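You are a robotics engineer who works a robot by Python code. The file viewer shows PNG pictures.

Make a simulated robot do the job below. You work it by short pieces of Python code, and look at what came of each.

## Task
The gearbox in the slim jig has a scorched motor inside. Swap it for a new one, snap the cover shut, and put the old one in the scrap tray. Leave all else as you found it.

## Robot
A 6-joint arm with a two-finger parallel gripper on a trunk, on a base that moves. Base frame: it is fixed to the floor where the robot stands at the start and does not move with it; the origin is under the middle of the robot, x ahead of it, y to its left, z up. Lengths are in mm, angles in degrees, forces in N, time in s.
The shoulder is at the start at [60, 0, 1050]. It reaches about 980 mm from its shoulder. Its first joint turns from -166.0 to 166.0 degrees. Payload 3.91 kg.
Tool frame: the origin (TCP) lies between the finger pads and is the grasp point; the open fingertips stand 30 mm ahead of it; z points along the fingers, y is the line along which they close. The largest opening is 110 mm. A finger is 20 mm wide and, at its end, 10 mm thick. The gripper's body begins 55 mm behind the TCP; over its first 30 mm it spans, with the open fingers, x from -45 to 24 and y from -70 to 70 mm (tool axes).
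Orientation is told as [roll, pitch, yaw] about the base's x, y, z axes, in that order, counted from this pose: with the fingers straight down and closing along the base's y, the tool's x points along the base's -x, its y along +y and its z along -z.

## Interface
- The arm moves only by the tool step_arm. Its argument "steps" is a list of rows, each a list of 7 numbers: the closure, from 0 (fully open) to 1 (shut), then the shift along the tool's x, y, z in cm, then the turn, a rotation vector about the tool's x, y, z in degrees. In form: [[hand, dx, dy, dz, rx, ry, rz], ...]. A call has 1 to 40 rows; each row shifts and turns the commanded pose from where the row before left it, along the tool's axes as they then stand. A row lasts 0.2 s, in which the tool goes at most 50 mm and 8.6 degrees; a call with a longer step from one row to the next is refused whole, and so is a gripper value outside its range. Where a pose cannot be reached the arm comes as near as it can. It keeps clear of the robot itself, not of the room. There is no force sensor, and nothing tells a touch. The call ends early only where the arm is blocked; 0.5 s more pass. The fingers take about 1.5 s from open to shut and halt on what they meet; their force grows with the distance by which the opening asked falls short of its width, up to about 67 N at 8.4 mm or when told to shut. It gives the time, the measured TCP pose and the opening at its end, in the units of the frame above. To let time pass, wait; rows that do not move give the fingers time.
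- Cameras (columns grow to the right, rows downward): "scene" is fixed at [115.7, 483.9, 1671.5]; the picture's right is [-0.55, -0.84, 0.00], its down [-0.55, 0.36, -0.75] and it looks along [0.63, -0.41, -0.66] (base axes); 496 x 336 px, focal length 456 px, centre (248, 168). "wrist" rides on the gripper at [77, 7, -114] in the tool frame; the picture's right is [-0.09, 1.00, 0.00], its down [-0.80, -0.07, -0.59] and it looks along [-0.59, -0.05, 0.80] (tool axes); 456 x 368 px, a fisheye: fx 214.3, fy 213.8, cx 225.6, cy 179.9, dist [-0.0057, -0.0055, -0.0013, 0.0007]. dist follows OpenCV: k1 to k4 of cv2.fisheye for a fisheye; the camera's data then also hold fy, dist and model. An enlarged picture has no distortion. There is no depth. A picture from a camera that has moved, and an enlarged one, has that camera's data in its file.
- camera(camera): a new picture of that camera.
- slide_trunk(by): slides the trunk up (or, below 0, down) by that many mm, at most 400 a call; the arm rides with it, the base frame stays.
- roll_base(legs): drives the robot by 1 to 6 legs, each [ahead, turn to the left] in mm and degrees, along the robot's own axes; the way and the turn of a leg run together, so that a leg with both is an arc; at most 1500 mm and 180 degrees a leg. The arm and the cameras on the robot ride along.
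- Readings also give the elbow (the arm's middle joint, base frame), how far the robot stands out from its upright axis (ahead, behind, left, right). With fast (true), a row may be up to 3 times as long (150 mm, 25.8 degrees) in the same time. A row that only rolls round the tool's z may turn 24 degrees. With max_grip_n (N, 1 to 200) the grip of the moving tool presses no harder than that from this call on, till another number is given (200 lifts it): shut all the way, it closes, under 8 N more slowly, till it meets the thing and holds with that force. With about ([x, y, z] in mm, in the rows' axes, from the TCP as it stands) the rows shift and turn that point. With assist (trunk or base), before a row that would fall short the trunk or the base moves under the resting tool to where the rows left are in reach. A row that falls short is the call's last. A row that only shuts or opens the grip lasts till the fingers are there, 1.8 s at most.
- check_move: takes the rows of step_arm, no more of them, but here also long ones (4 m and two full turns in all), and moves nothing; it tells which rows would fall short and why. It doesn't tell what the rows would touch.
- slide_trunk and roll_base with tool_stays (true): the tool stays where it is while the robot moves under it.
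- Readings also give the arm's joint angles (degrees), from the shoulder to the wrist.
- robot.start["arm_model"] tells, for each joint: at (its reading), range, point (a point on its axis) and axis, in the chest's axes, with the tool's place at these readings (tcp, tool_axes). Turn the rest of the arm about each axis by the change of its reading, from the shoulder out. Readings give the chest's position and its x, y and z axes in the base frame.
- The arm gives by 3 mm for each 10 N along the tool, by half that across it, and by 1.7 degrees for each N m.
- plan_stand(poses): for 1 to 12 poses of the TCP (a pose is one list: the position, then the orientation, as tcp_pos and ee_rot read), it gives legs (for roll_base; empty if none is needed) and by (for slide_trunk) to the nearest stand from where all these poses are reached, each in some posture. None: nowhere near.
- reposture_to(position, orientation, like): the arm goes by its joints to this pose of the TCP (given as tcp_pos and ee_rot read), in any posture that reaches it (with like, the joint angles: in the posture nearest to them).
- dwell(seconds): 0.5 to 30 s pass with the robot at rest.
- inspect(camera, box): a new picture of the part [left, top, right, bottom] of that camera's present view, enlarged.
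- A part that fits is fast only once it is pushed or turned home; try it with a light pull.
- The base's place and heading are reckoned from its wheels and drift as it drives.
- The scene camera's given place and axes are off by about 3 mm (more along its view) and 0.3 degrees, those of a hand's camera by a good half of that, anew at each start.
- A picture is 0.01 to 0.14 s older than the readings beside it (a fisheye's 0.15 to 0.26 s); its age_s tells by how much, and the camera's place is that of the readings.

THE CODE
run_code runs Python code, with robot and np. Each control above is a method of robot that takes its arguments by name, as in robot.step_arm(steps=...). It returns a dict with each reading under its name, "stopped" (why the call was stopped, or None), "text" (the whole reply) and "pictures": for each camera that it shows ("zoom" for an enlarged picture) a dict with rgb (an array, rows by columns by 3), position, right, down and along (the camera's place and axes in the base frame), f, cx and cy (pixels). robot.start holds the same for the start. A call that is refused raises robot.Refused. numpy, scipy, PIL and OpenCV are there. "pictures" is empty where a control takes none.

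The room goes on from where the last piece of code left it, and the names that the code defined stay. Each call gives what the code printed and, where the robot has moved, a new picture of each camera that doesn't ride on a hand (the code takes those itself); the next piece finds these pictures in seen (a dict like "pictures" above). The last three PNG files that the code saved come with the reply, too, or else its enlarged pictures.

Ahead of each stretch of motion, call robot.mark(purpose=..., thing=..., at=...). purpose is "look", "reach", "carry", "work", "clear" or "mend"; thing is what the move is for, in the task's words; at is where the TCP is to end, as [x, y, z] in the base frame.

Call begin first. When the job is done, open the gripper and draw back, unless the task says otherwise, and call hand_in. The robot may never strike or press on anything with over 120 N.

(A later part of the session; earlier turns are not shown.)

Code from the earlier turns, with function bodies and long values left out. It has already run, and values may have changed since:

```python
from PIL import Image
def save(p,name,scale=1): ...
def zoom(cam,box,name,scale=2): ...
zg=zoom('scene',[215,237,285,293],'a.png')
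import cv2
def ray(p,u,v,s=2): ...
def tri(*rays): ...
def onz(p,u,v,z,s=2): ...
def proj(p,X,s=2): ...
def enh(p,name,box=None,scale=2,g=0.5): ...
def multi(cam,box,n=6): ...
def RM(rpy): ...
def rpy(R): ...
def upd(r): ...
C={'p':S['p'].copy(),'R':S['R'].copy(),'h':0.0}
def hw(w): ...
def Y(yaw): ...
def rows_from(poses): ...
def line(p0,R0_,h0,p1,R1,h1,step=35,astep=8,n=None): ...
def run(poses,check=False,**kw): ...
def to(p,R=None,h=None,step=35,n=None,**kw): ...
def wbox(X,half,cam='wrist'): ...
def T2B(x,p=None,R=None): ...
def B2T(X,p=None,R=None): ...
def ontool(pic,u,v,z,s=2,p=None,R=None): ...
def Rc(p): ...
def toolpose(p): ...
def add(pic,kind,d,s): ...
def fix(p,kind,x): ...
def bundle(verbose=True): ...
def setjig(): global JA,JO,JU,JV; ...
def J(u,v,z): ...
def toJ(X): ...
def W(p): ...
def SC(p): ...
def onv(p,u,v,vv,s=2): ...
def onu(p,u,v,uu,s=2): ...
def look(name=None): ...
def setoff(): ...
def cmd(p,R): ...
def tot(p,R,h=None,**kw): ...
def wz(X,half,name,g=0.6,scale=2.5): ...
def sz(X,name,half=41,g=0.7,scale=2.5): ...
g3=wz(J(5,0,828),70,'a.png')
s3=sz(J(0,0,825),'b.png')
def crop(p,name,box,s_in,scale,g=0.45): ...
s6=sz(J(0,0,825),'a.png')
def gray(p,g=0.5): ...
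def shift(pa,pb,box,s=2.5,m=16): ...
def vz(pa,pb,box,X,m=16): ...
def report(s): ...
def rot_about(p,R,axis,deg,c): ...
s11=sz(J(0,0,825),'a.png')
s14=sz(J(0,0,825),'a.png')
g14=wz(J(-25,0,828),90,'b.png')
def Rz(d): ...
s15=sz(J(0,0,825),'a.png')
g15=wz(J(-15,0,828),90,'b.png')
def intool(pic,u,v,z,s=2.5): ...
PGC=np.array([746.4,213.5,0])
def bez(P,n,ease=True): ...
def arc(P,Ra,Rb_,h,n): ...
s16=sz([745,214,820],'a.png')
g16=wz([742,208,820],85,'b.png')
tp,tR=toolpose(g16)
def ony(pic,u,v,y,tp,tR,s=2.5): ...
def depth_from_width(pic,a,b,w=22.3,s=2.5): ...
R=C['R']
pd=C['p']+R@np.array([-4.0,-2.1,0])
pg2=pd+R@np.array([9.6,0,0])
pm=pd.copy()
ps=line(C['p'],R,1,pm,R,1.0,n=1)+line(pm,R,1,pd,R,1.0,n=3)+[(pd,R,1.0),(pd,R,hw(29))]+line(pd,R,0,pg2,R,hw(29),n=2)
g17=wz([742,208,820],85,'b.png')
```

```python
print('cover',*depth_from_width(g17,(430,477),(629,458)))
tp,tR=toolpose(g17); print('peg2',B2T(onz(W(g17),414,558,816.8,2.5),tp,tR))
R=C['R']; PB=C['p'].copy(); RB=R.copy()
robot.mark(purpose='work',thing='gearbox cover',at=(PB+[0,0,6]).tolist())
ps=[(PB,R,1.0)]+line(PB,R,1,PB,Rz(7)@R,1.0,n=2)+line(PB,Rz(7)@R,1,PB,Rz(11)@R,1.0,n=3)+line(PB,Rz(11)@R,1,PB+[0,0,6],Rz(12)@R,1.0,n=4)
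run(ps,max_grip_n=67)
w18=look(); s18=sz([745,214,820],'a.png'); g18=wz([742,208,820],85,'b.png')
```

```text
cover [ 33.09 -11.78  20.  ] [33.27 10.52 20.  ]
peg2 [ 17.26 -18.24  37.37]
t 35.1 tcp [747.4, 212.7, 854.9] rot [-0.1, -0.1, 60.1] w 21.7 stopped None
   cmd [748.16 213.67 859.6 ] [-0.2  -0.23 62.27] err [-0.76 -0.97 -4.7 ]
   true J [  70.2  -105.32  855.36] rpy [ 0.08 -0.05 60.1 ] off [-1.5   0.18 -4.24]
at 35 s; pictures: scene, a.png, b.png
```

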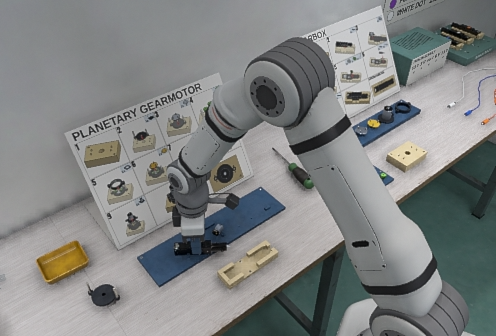

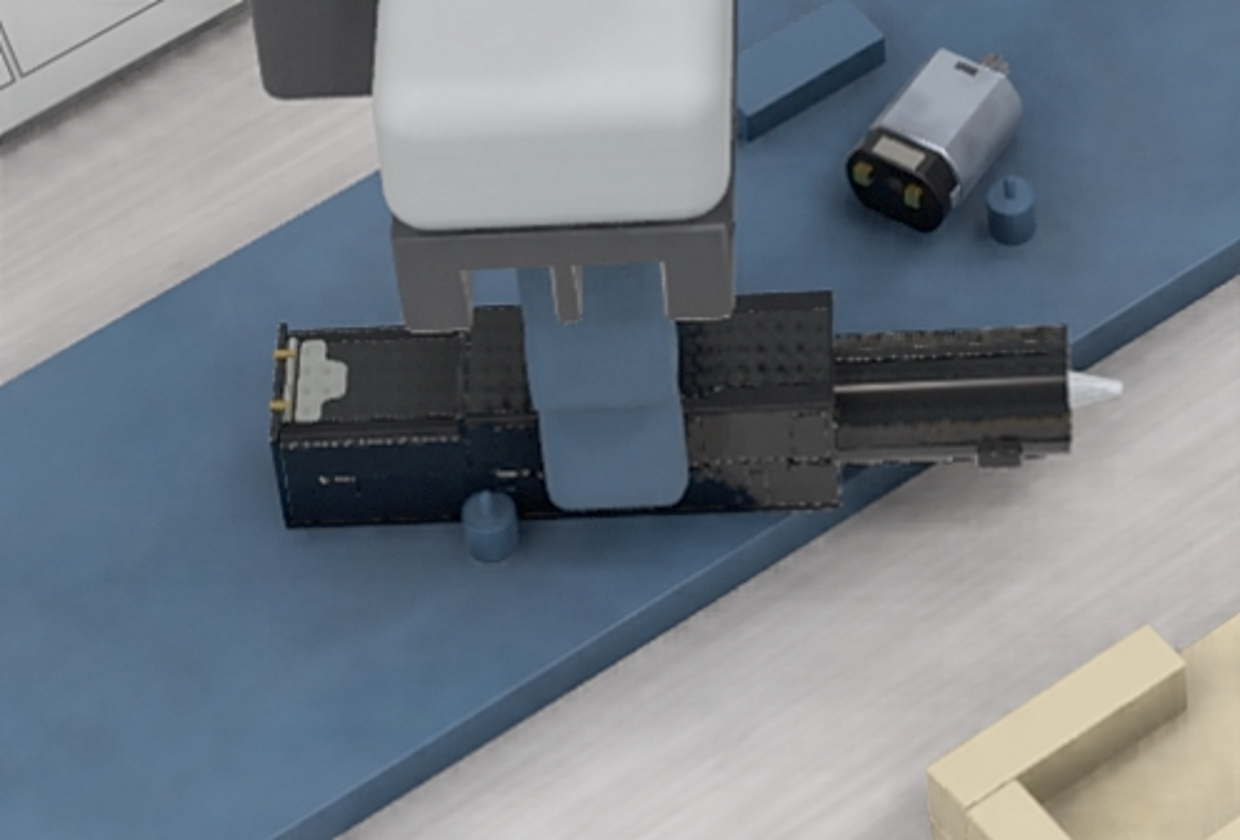

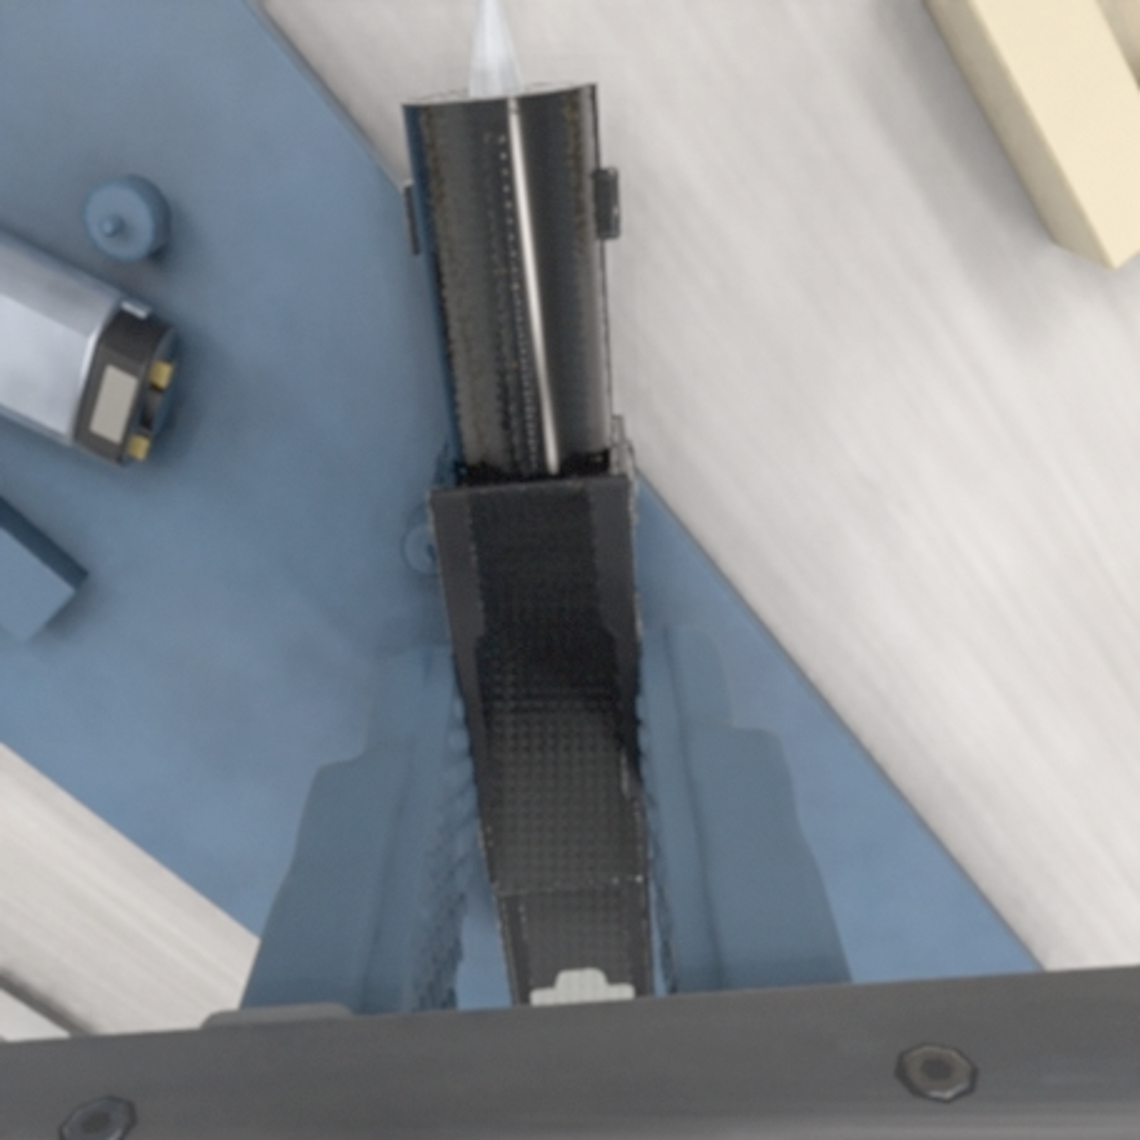

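```python
robot.mark(purpose='work',thing='gearbox cover',at=(PB+[0,0,9]).tolist())
run(line(C['p'],C['R'],1,PB+[0,0,9],Rz(12.3)@RB,1.0,n=3))
w19=look(); s19=sz([745,214,820],'a.png'); g19=wz([742,208,820],85,'b.png')
```

```text
t 35.8 tcp [747.9, 213.4, 857.3] rot [0.1, 0.1, 60.4] w 21.7 stopped None
   cmd [748.16 213.67 862.6 ] [-0.2  -0.23 62.57] err [-0.26 -0.27 -5.3 ]
   true J [  69.68 -105.85  856.76] rpy [ 0.17  0.09 60.48] off [-0.92 -0.28 -5.84]
at 36 s; pictures: scene, a.png, b.png
```

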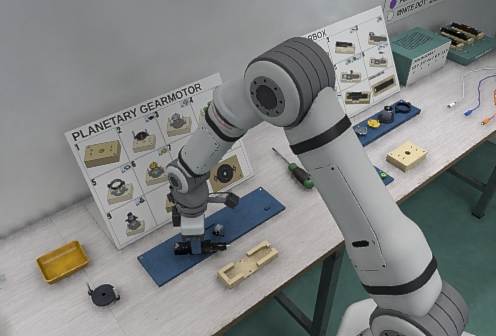

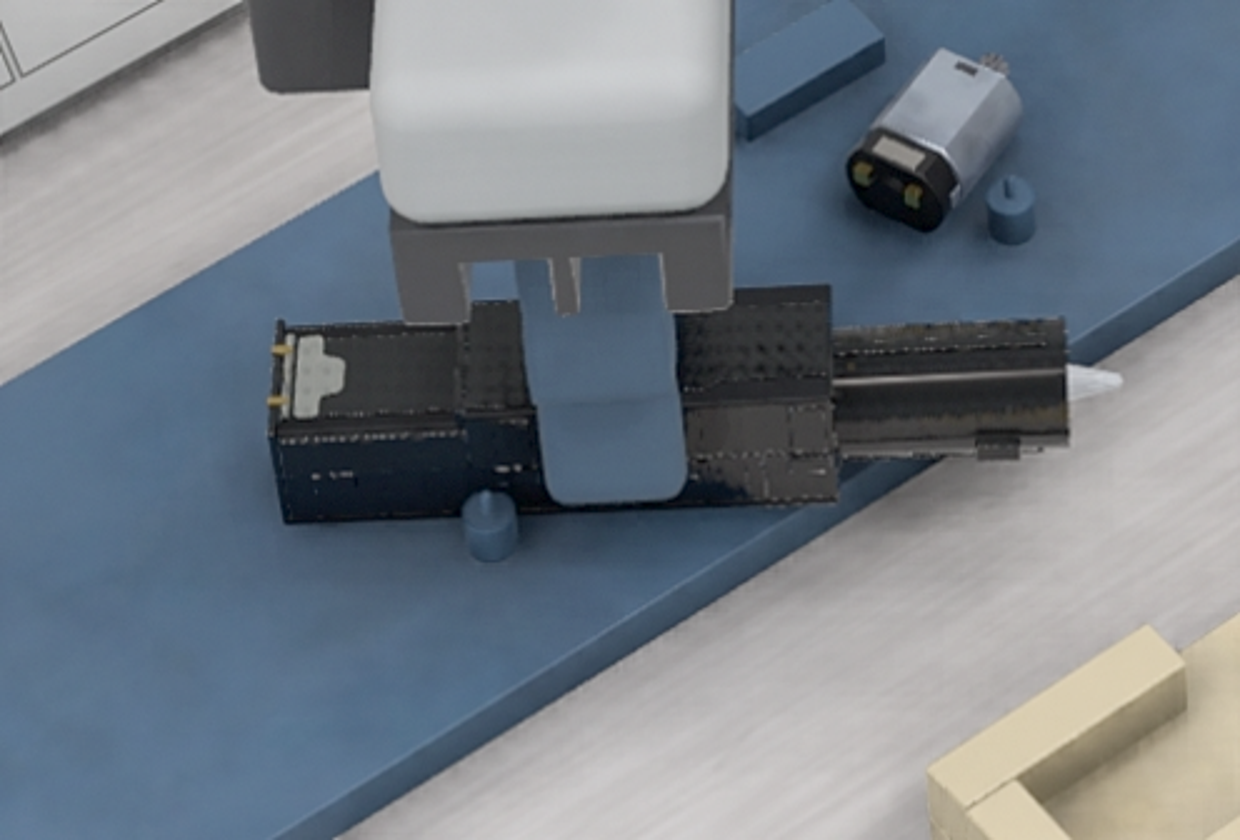

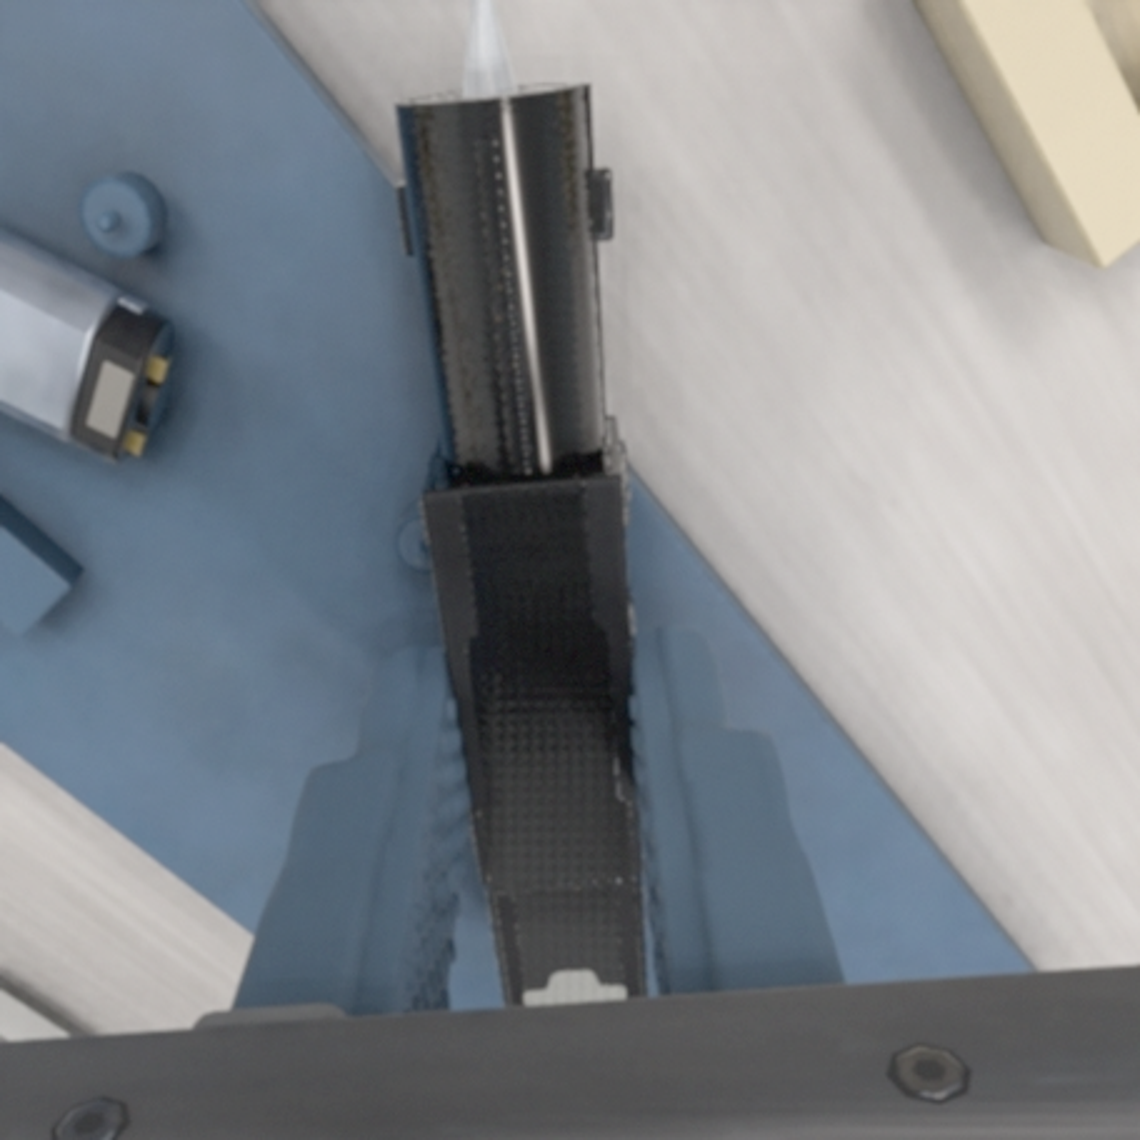

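```python
robot.mark(purpose='work',thing='gearbox cover',at=(PB+[0,0,12]).tolist())
run(line(C['p'],C['R'],1,PB+[0,0,9.5],Rz(13.8)@RB,1.0,n=1)+line(PB+[0,0,9.5],Rz(13.8)@RB,1,PB+[0,0,12],Rz(14.4)@RB,1.0,n=2))
w20=look(); s20=sz([745,214,820],'a.png'); g20=wz([742,208,820],85,'b.png')
```

```text
t 36.7 tcp [746.9, 214.2, 858.4] rot [0.3, 0.0, 61.8] w 21.9 stopped None
   cmd [748.16 213.67 865.6 ] [-0.2  -0.23 64.67] err [-1.26  0.53 -7.2 ]
   true J [  70.79 -105.45  858.17] rpy [ 0.16  0.01 61.73] off [-1.43  0.78 -7.43]
at 37 s; pictures: scene, a.png, b.png
```

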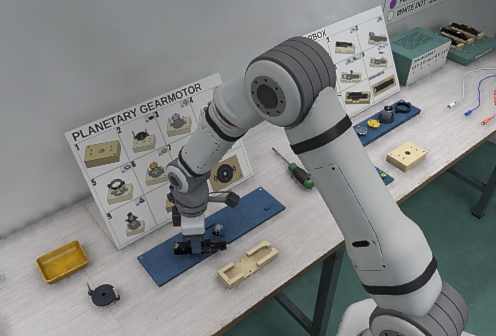

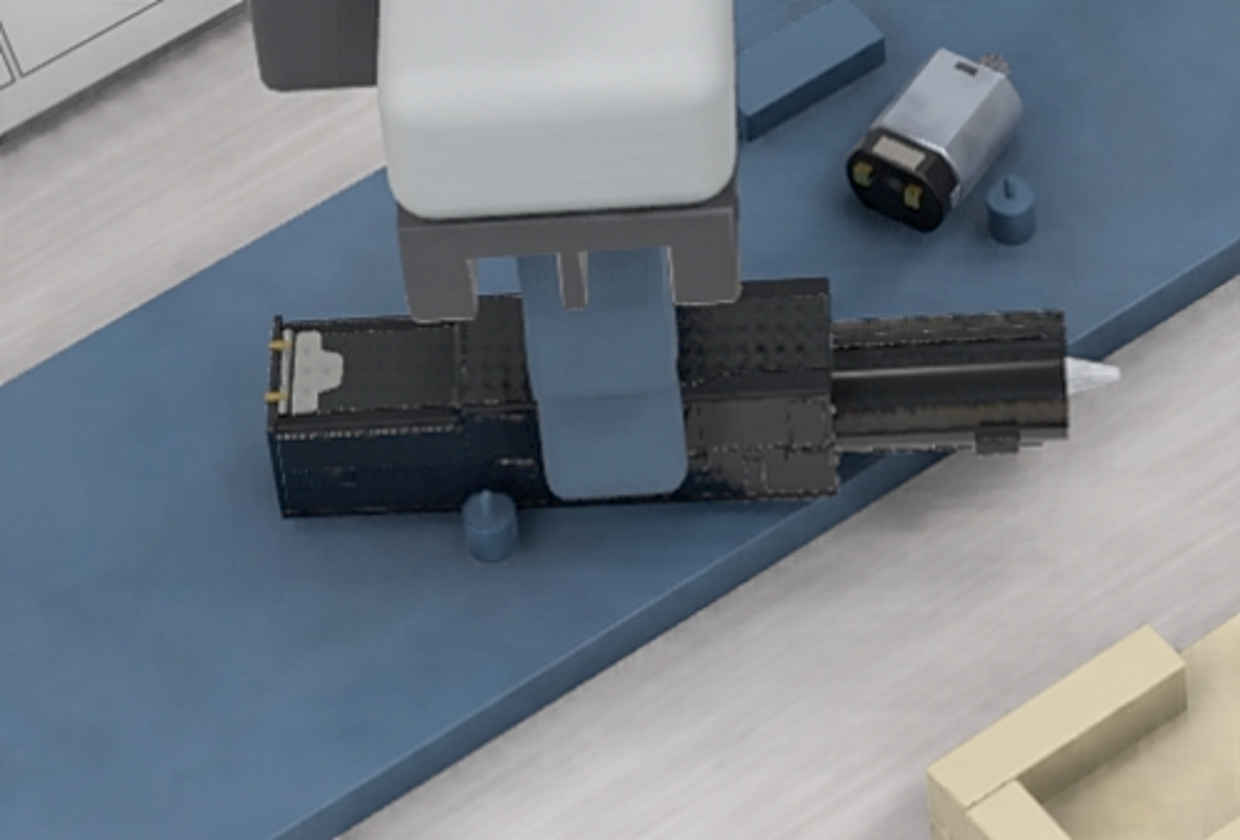

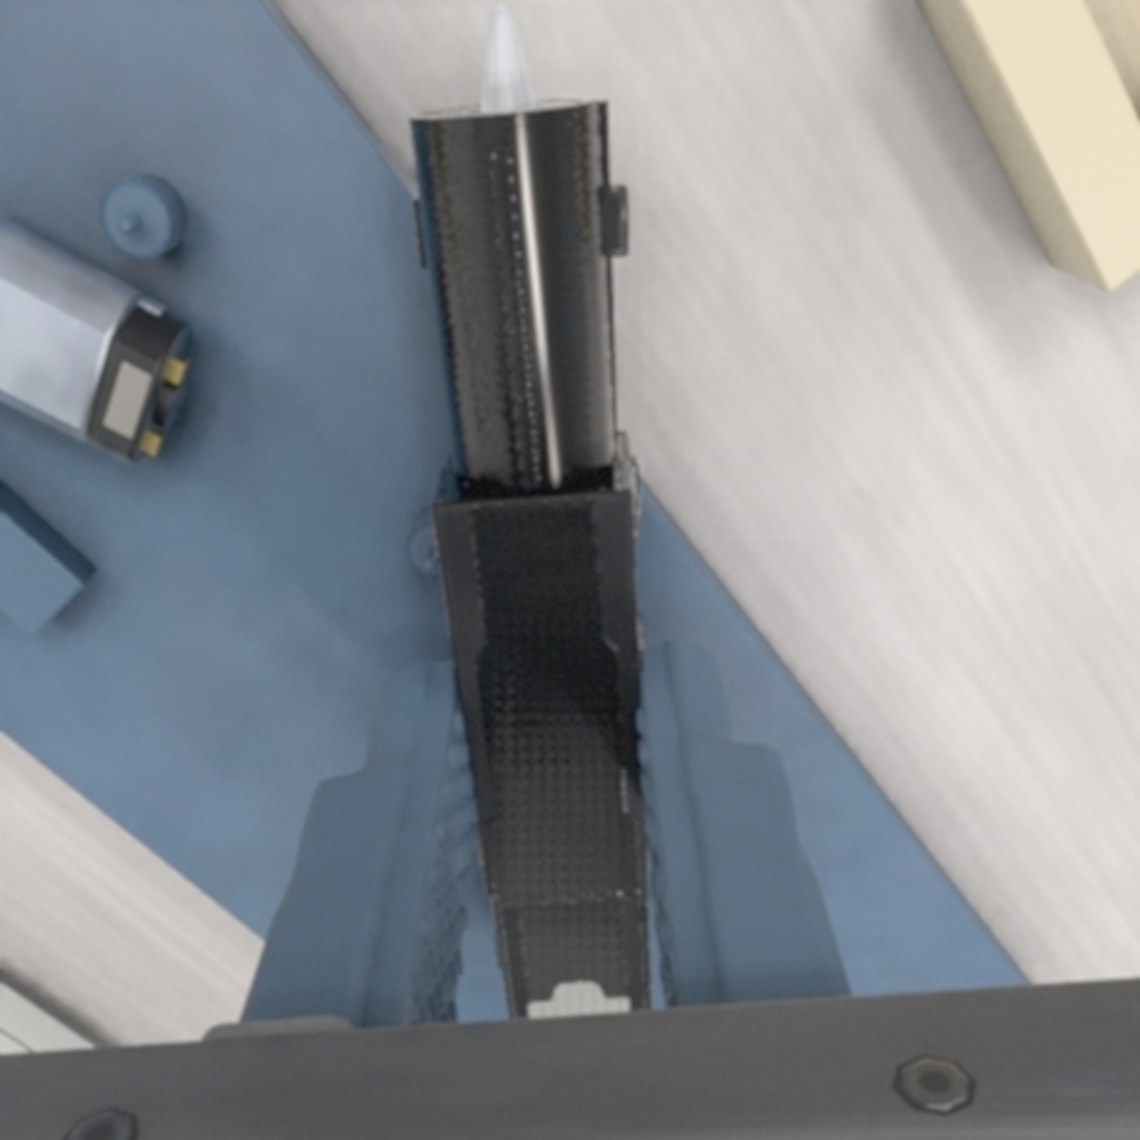

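```python
robot.mark(purpose='work',thing='gearbox cover',at=(PB+[0,0,15.5]).tolist())
run(line(C['p'],C['R'],1,PB+[0,0,12],Rz(17.0)@RB,1.0,n=1)+line(PB+[0,0,12],Rz(17.0)@RB,1,PB+[0,0,15.5],Rz(17.8)@RB,1.0,n=2))
w21=look(); s21=sz([745,214,820],'a.png'); g21=wz([742,208,820],85,'b.png')
```

```text
t 37.5 tcp [747.8, 213.0, 859.0] rot [0.1, 0.0, 64.3] w 22.5 stopped None
   cmd [748.16 213.67 869.1 ] [-0.2  -0.23 68.07] err [ -0.36  -0.67 -10.1 ]
   true J [  68.65 -106.46  859.51] rpy [ 0.14 -0.02 64.47] off [-0.21 -1.25 -9.59]
at 38 s; pictures: scene, a.png, b.png
```

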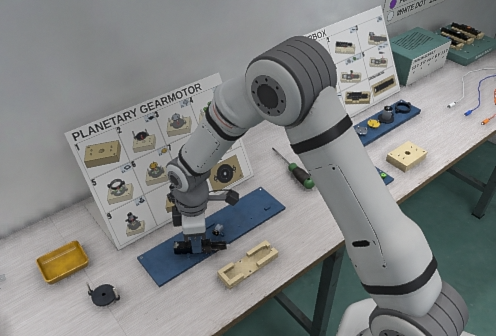

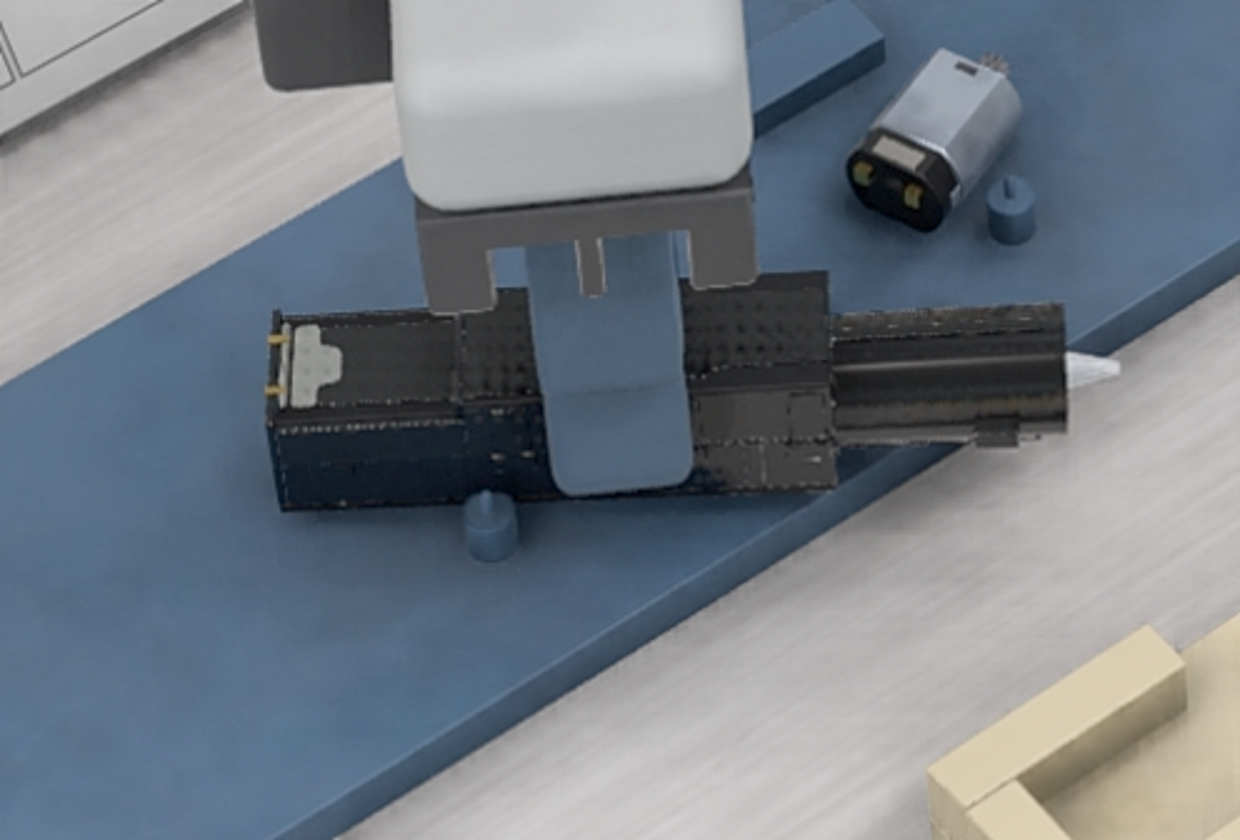

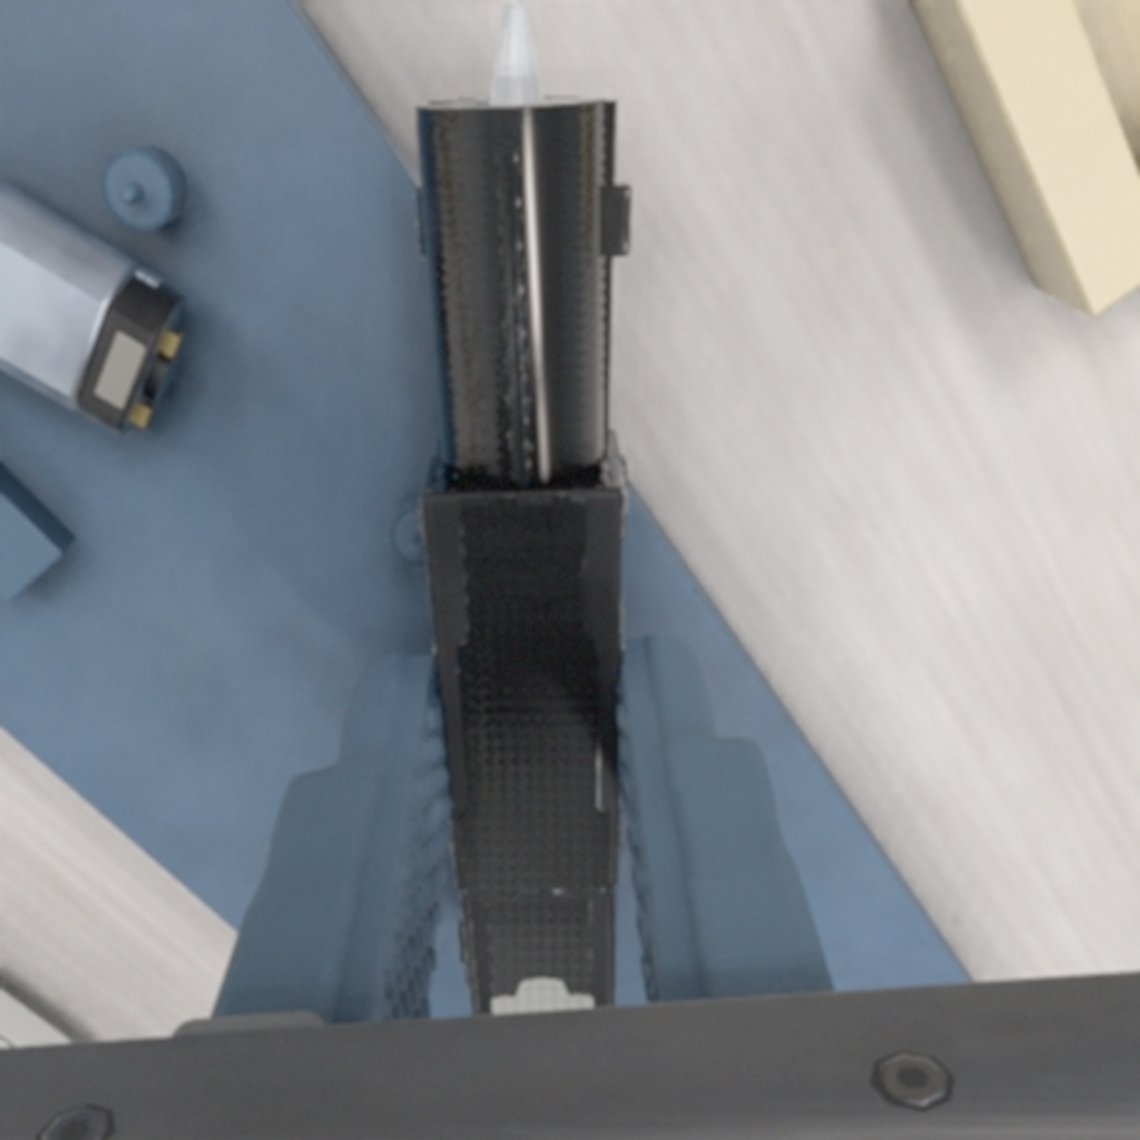

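```python
ub=np.array([np.cos(np.radians(59.5)),np.sin(np.radians(59.5)),0]); vb=np.array([-ub[1],ub[0],0])
c=PB.copy(); c[2]=812.5
Ra=Rz(7.5)@RB; Rt=Rz(15.0)@RB
pr,Rr=rot_about(PB,Rt,ub,5.0,c)
robot.mark(purpose='work',thing='gearbox cover',at=(pr+[0,0,9]).tolist())
ps=line(C['p'],C['R'],1,PB+[0,0,5],Rz(12)@RB,1.0,n=2)+line(PB+[0,0,5],Rz(12)@RB,1,PB+[0,0,3],Ra,1.0,n=1)+line(PB+[0,0,3],Ra,1,PB-[0,0,0.5],Ra,1.0,n=2)
ps+=line(PB,Ra,1,PB,Rt,1.0,n=3)+line(PB,Rt,1,pr+[0,0,3],Rr,1.0,n=3)+line(pr+[0,0,3],Rr,1,pr+[0,0,9],Rr,1.0,n=3)
run(ps)
w22=look(); s22=sz([745,214,820],'a.png'); g22=wz([742,208,820],85,'b.png')
```

```text
t 40.8 tcp [748.7, 210.9, 862.5] rot [4.6, -0.6, 65.3] w 21.9 stopped None
   cmd [751.25 211.85 862.44] [ 4.77 -0.73 65.23] err [-2.55 -0.95  0.06]
   true J [  67.16 -109.54  863.47] rpy [ 4.65 -0.55 65.19] off [-0.08 -0.6   1.03]
at 41 s; pictures: scene, a.png, b.png
```

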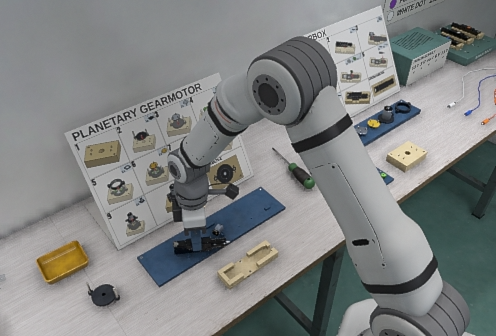

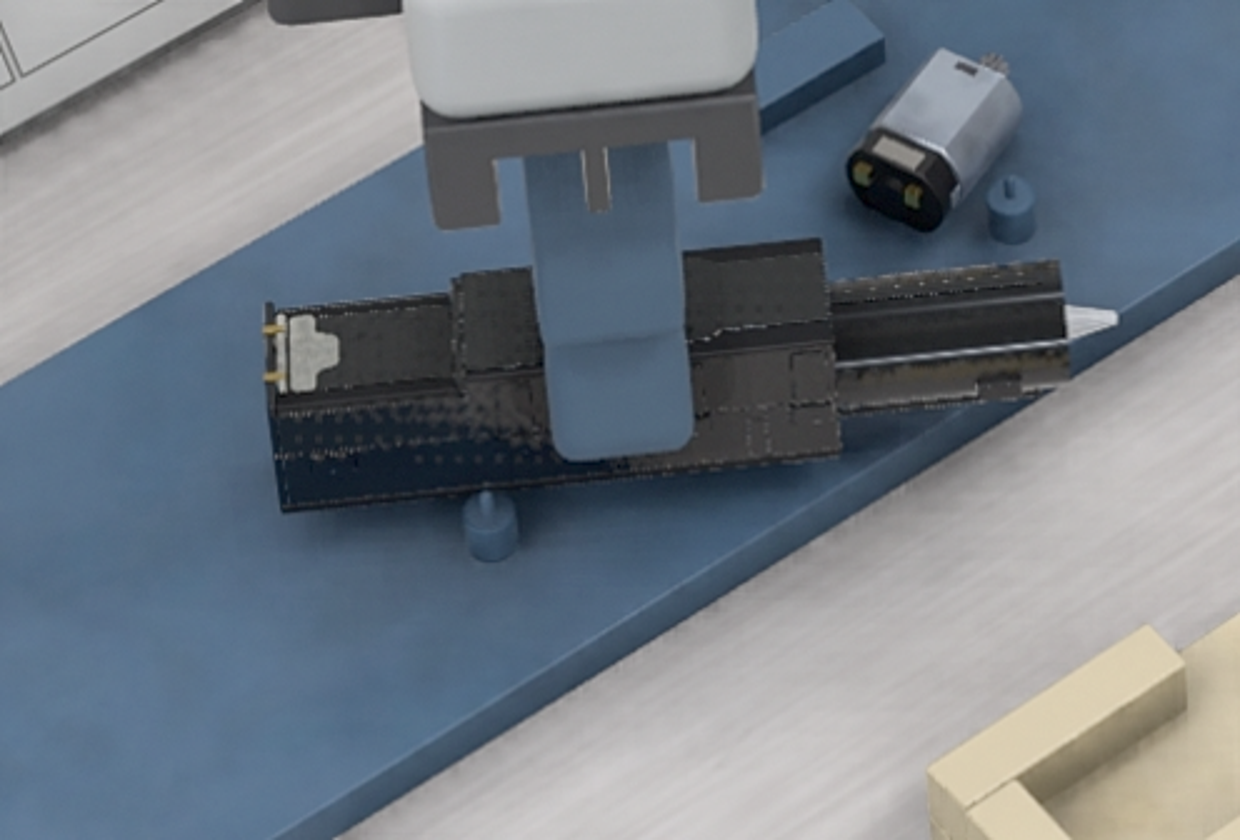

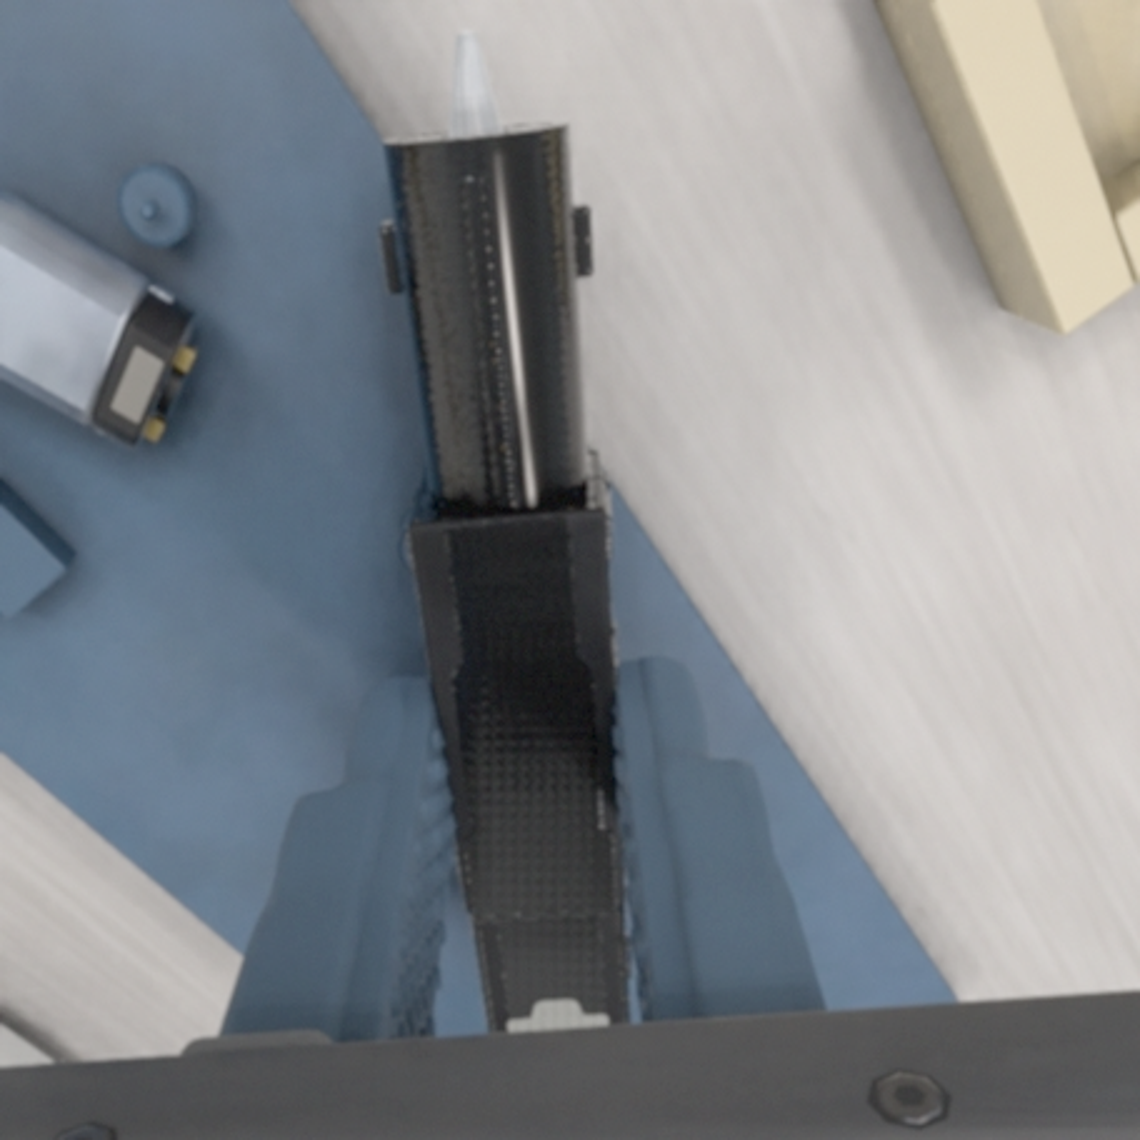

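```python
def cropX(p,X,w=110,h=80,scale=5,g=0.45):
    u,v=proj(SC(p),X,1); a=(((p['rgb'].astype(float)/255)**g)*255).astype(np.uint8)
    M=np.array([[scale,0,scale*(w/2-u)],[0,scale,scale*(h/2-v)]]); return cv2.warpAffine(a,M,(w*scale,h*scale),flags=cv2.INTER_CUBIC)
ims=[cropX(p,J(42,8,822),130,100) for p in (zg,s3,s6,s14)]
Image.fromarray(np.vstack([np.hstack(ims[:2]),np.hstack(ims[2:])])).save('a.png')
ims=[cropX(p,J(-35,8,822),130,100) for p in (zg,s11)]
Image.fromarray(np.hstack(ims)).save('b.png')
crop(s22,'c.png',[250,220,1130,520],2.5,4)
```

```text
at 41 s; pictures: a.png, b.png, c.png
```

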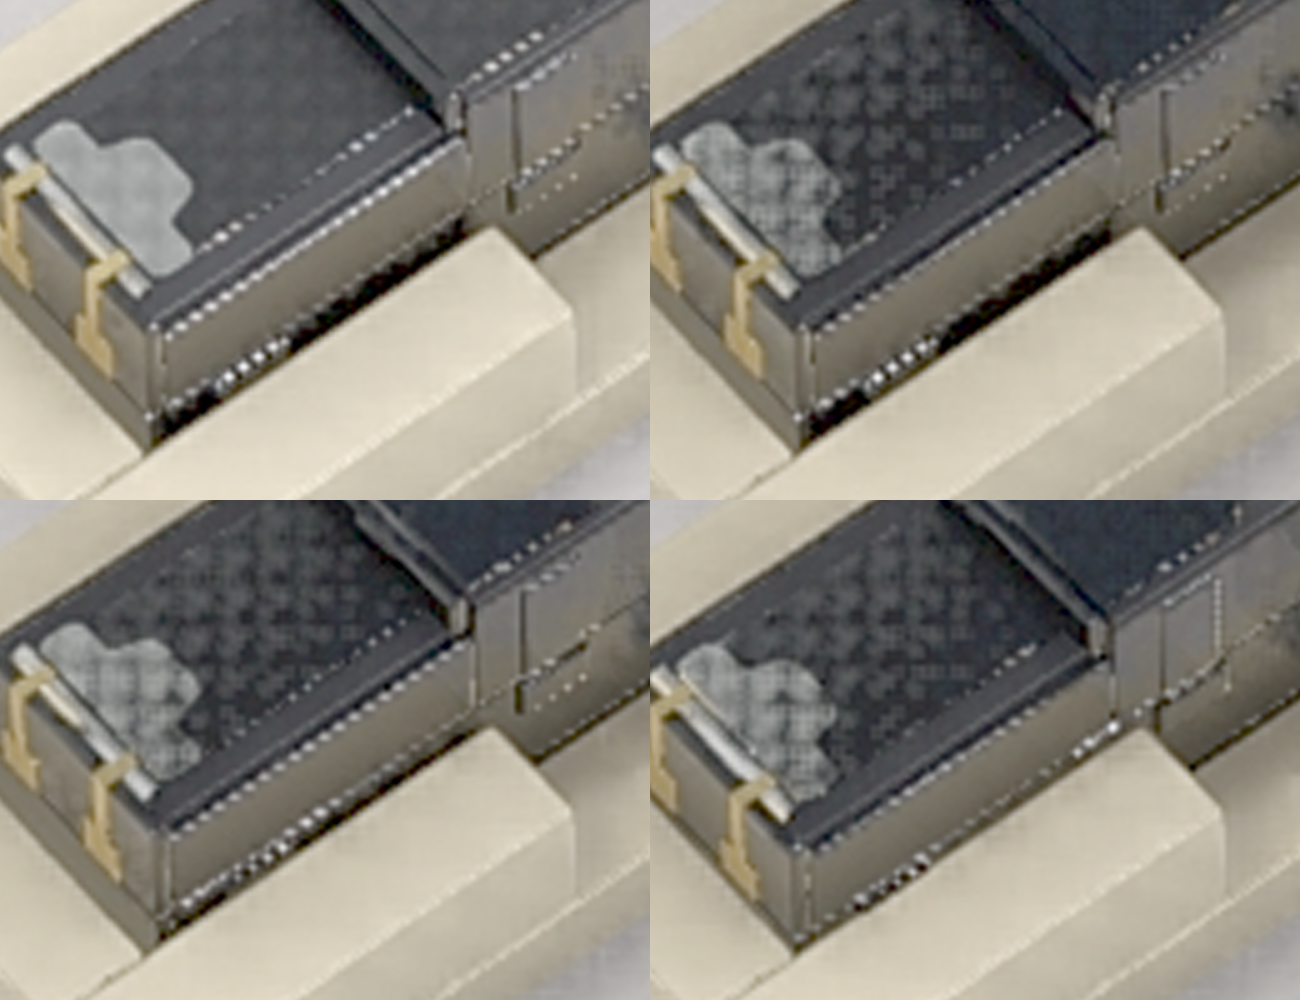

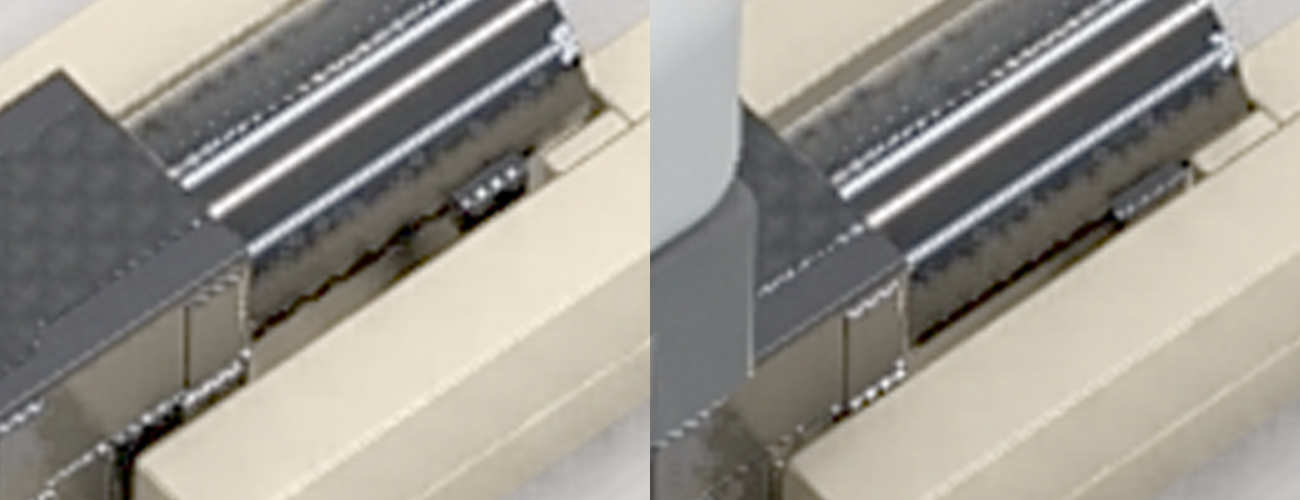

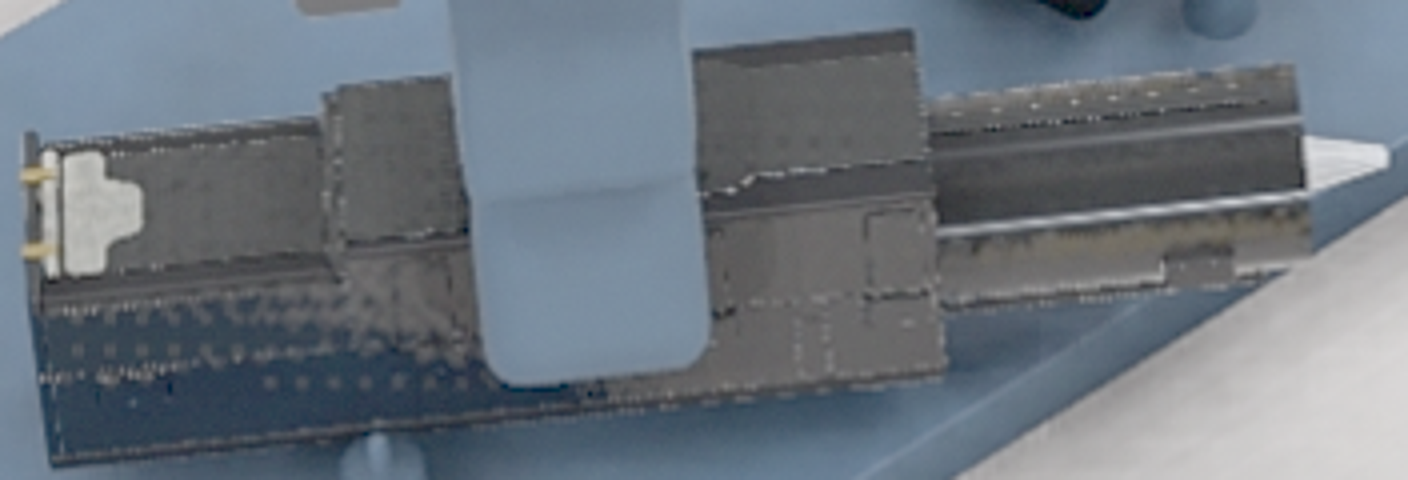

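```python
def U(th): return np.array([np.cos(np.radians(th)),np.sin(np.radians(th)),0])
th=55.5; Rs=Rz(th-50.5)@RB; ps_=PB-U(th)*9.2
# end-to-end pose: closing axis along the gearbox, rear finger 4 deg lower
Re=Rz(-90)@Rs
vb=np.cross([0,0,1],U(th))
tipc=PB.copy(); tipc[2]=827.2+8
pe2,Re=rot_about(tipc+[0,0,30],Re,vb,4.0,tipc)
print('rear/front tip z',(pe2+Re@[0,43,30])[2],(pe2+Re@[0,-43,30])[2],(Re@[0,1,0])@U(th))
robot.mark(purpose='mend',thing='gearbox',at=ps_.tolist())
ps=line(C['p'],C['R'],1,ps_+[0,0,9],Rz(-2)@Rs,1.0,n=3)+line(ps_+[0,0,9],Rz(-2)@Rs,1,ps_-[0,0,0.3],Rs,1.0,n=3)+[(ps_-[0,0,0.3],Rs,hw(34))]
run(ps)
robot.mark(purpose='reach',thing='gearbox cover',at=pe2.tolist())
pu=ps_+[0,0,20]; Rm=Rz(-90)@Rs
ps=line(C['p'],Rs,0,pu,Rs,hw(99),n=2)+line(pu,Rs,0,pe2+[0,0,6],Re,hw(99),n=11)+line(pe2+[0,0,6],Re,0,pe2,Re,hw(99),n=1)
run(ps)
w23=look('c.png'); s23=sz([745,214,820],'a.png'); g23=wz([742,208,825],110,'b.png')
```

```text
rear/front tip z 832.0582649448388 838.3572984267211 0.9973060059137296
t 42.7 tcp [741.3, 205.8, 854.5] rot [-0.2, 0.1, 55.1] w 33.7 stopped None
   cmd [742.95 206.09 853.3 ] [-0.2  -0.23 55.27] err [-1.65 -0.29  1.2 ]
t 46.0 tcp [747.7, 216.2, 865.0] rot [-4.3, -0.3, -34.7] w 98.6 stopped None
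   cmd [749.35 215.4  865.13] [ -4.2   -0.25 -34.71] err [-1.65  0.8  -0.13]
   true J [  71.42 -106.53  865.5 ] rpy [ -4.28  -0.13 -34.88] off [-1.61 -0.21  0.37]
at 46 s; pictures: scene, c.png, a.png, b.png
```

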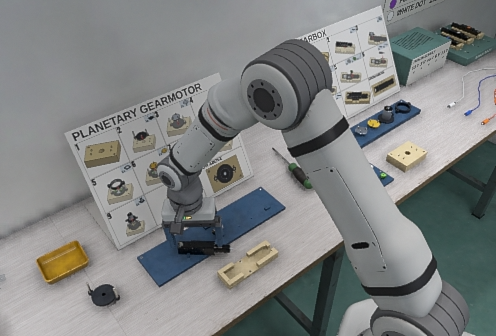

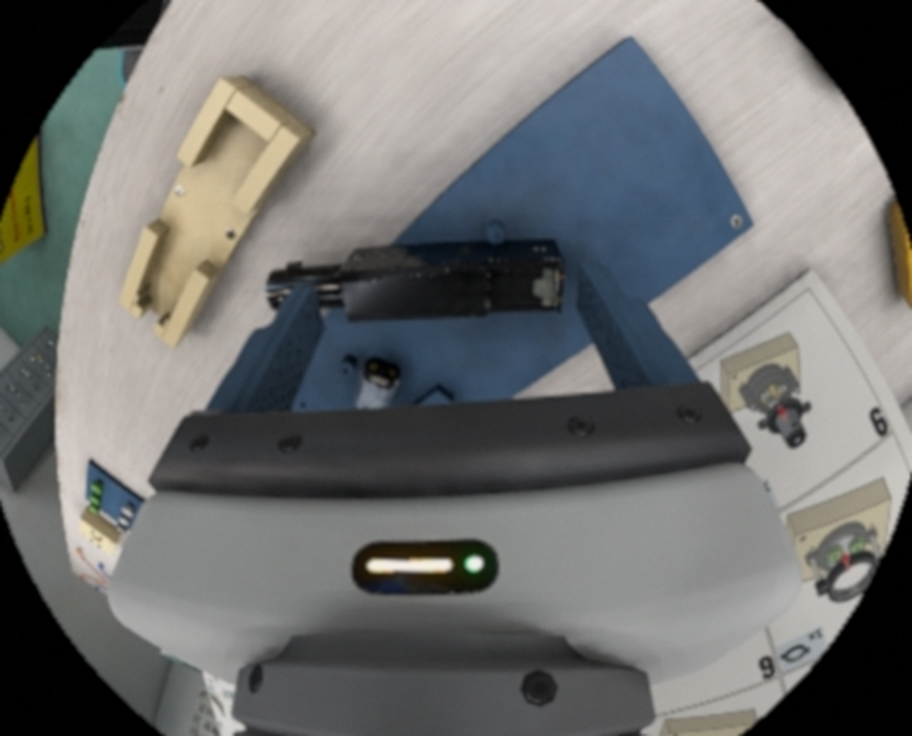

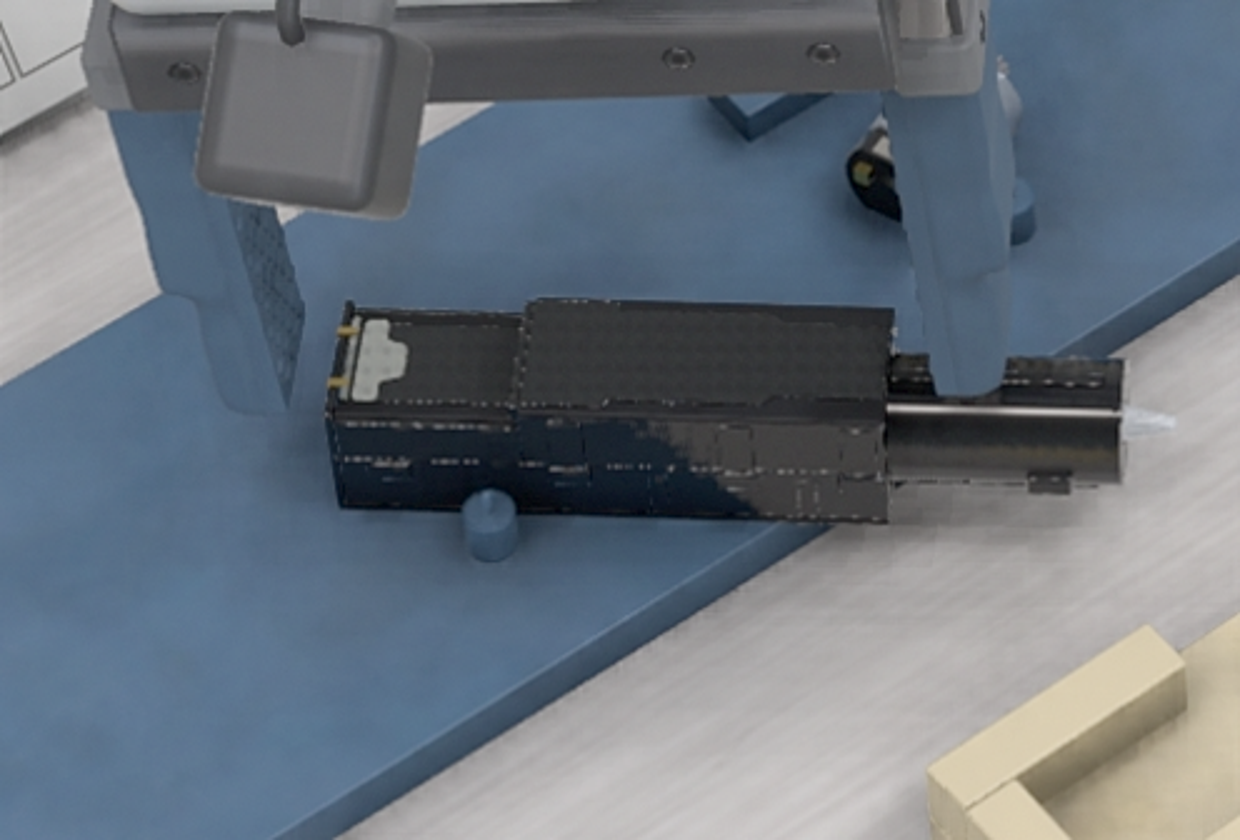

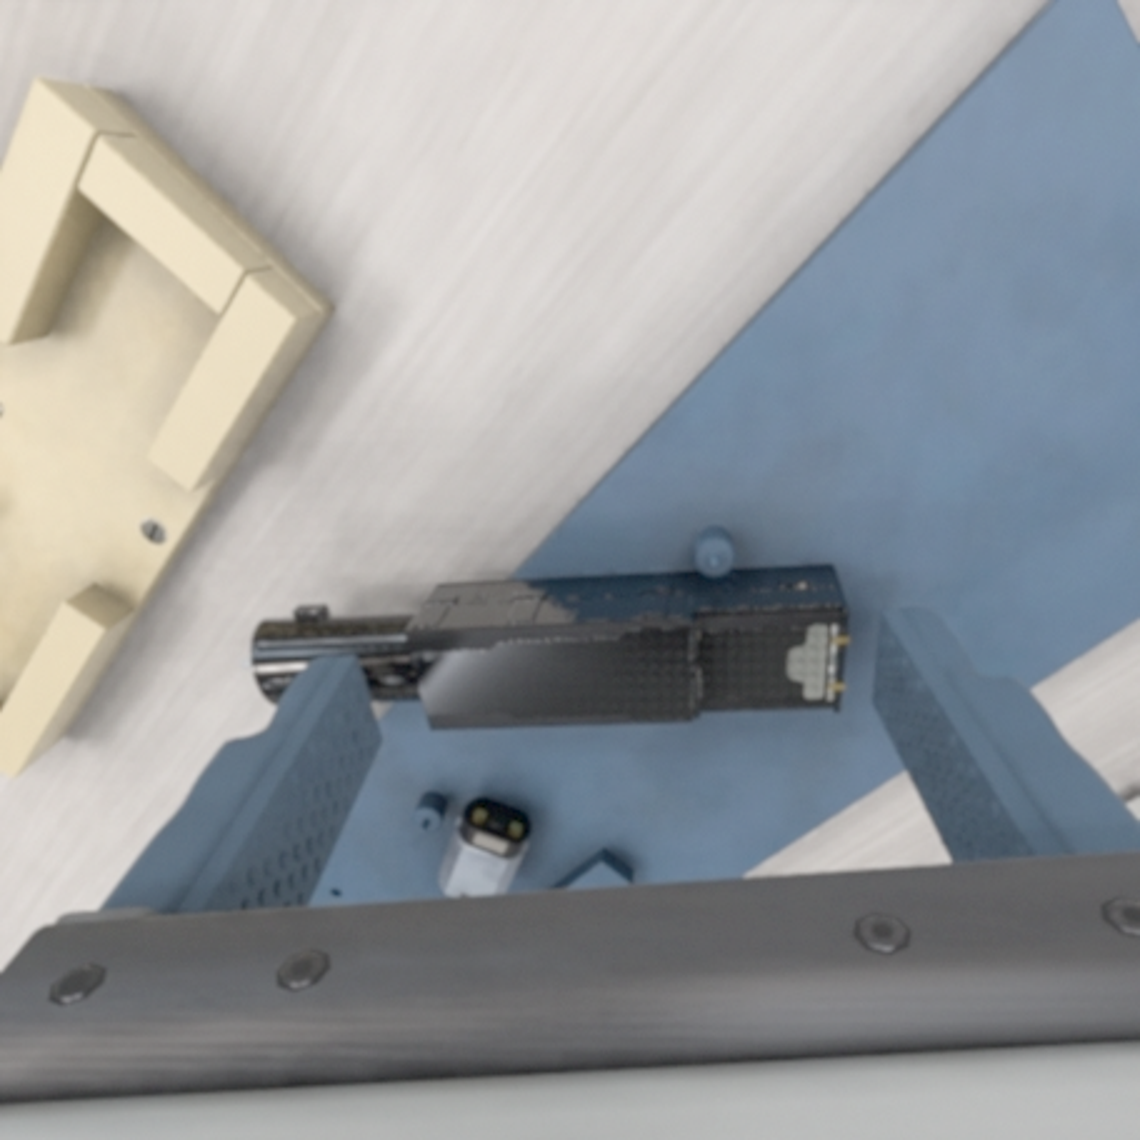

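```python
gb=PGC+[0,0,822]
ga=wz(gb-U(th)*35+vb*8,34,'a.png',g=0.45); gb_=wz(gb+U(th)*20+vb*8,34,'b.png',g=0.45)
crop(s23,'c.png',[310,280,920,540],2.5,6,g=0.4)
```

```text
at 46 s; pictures: a.png, b.png, c.png
```

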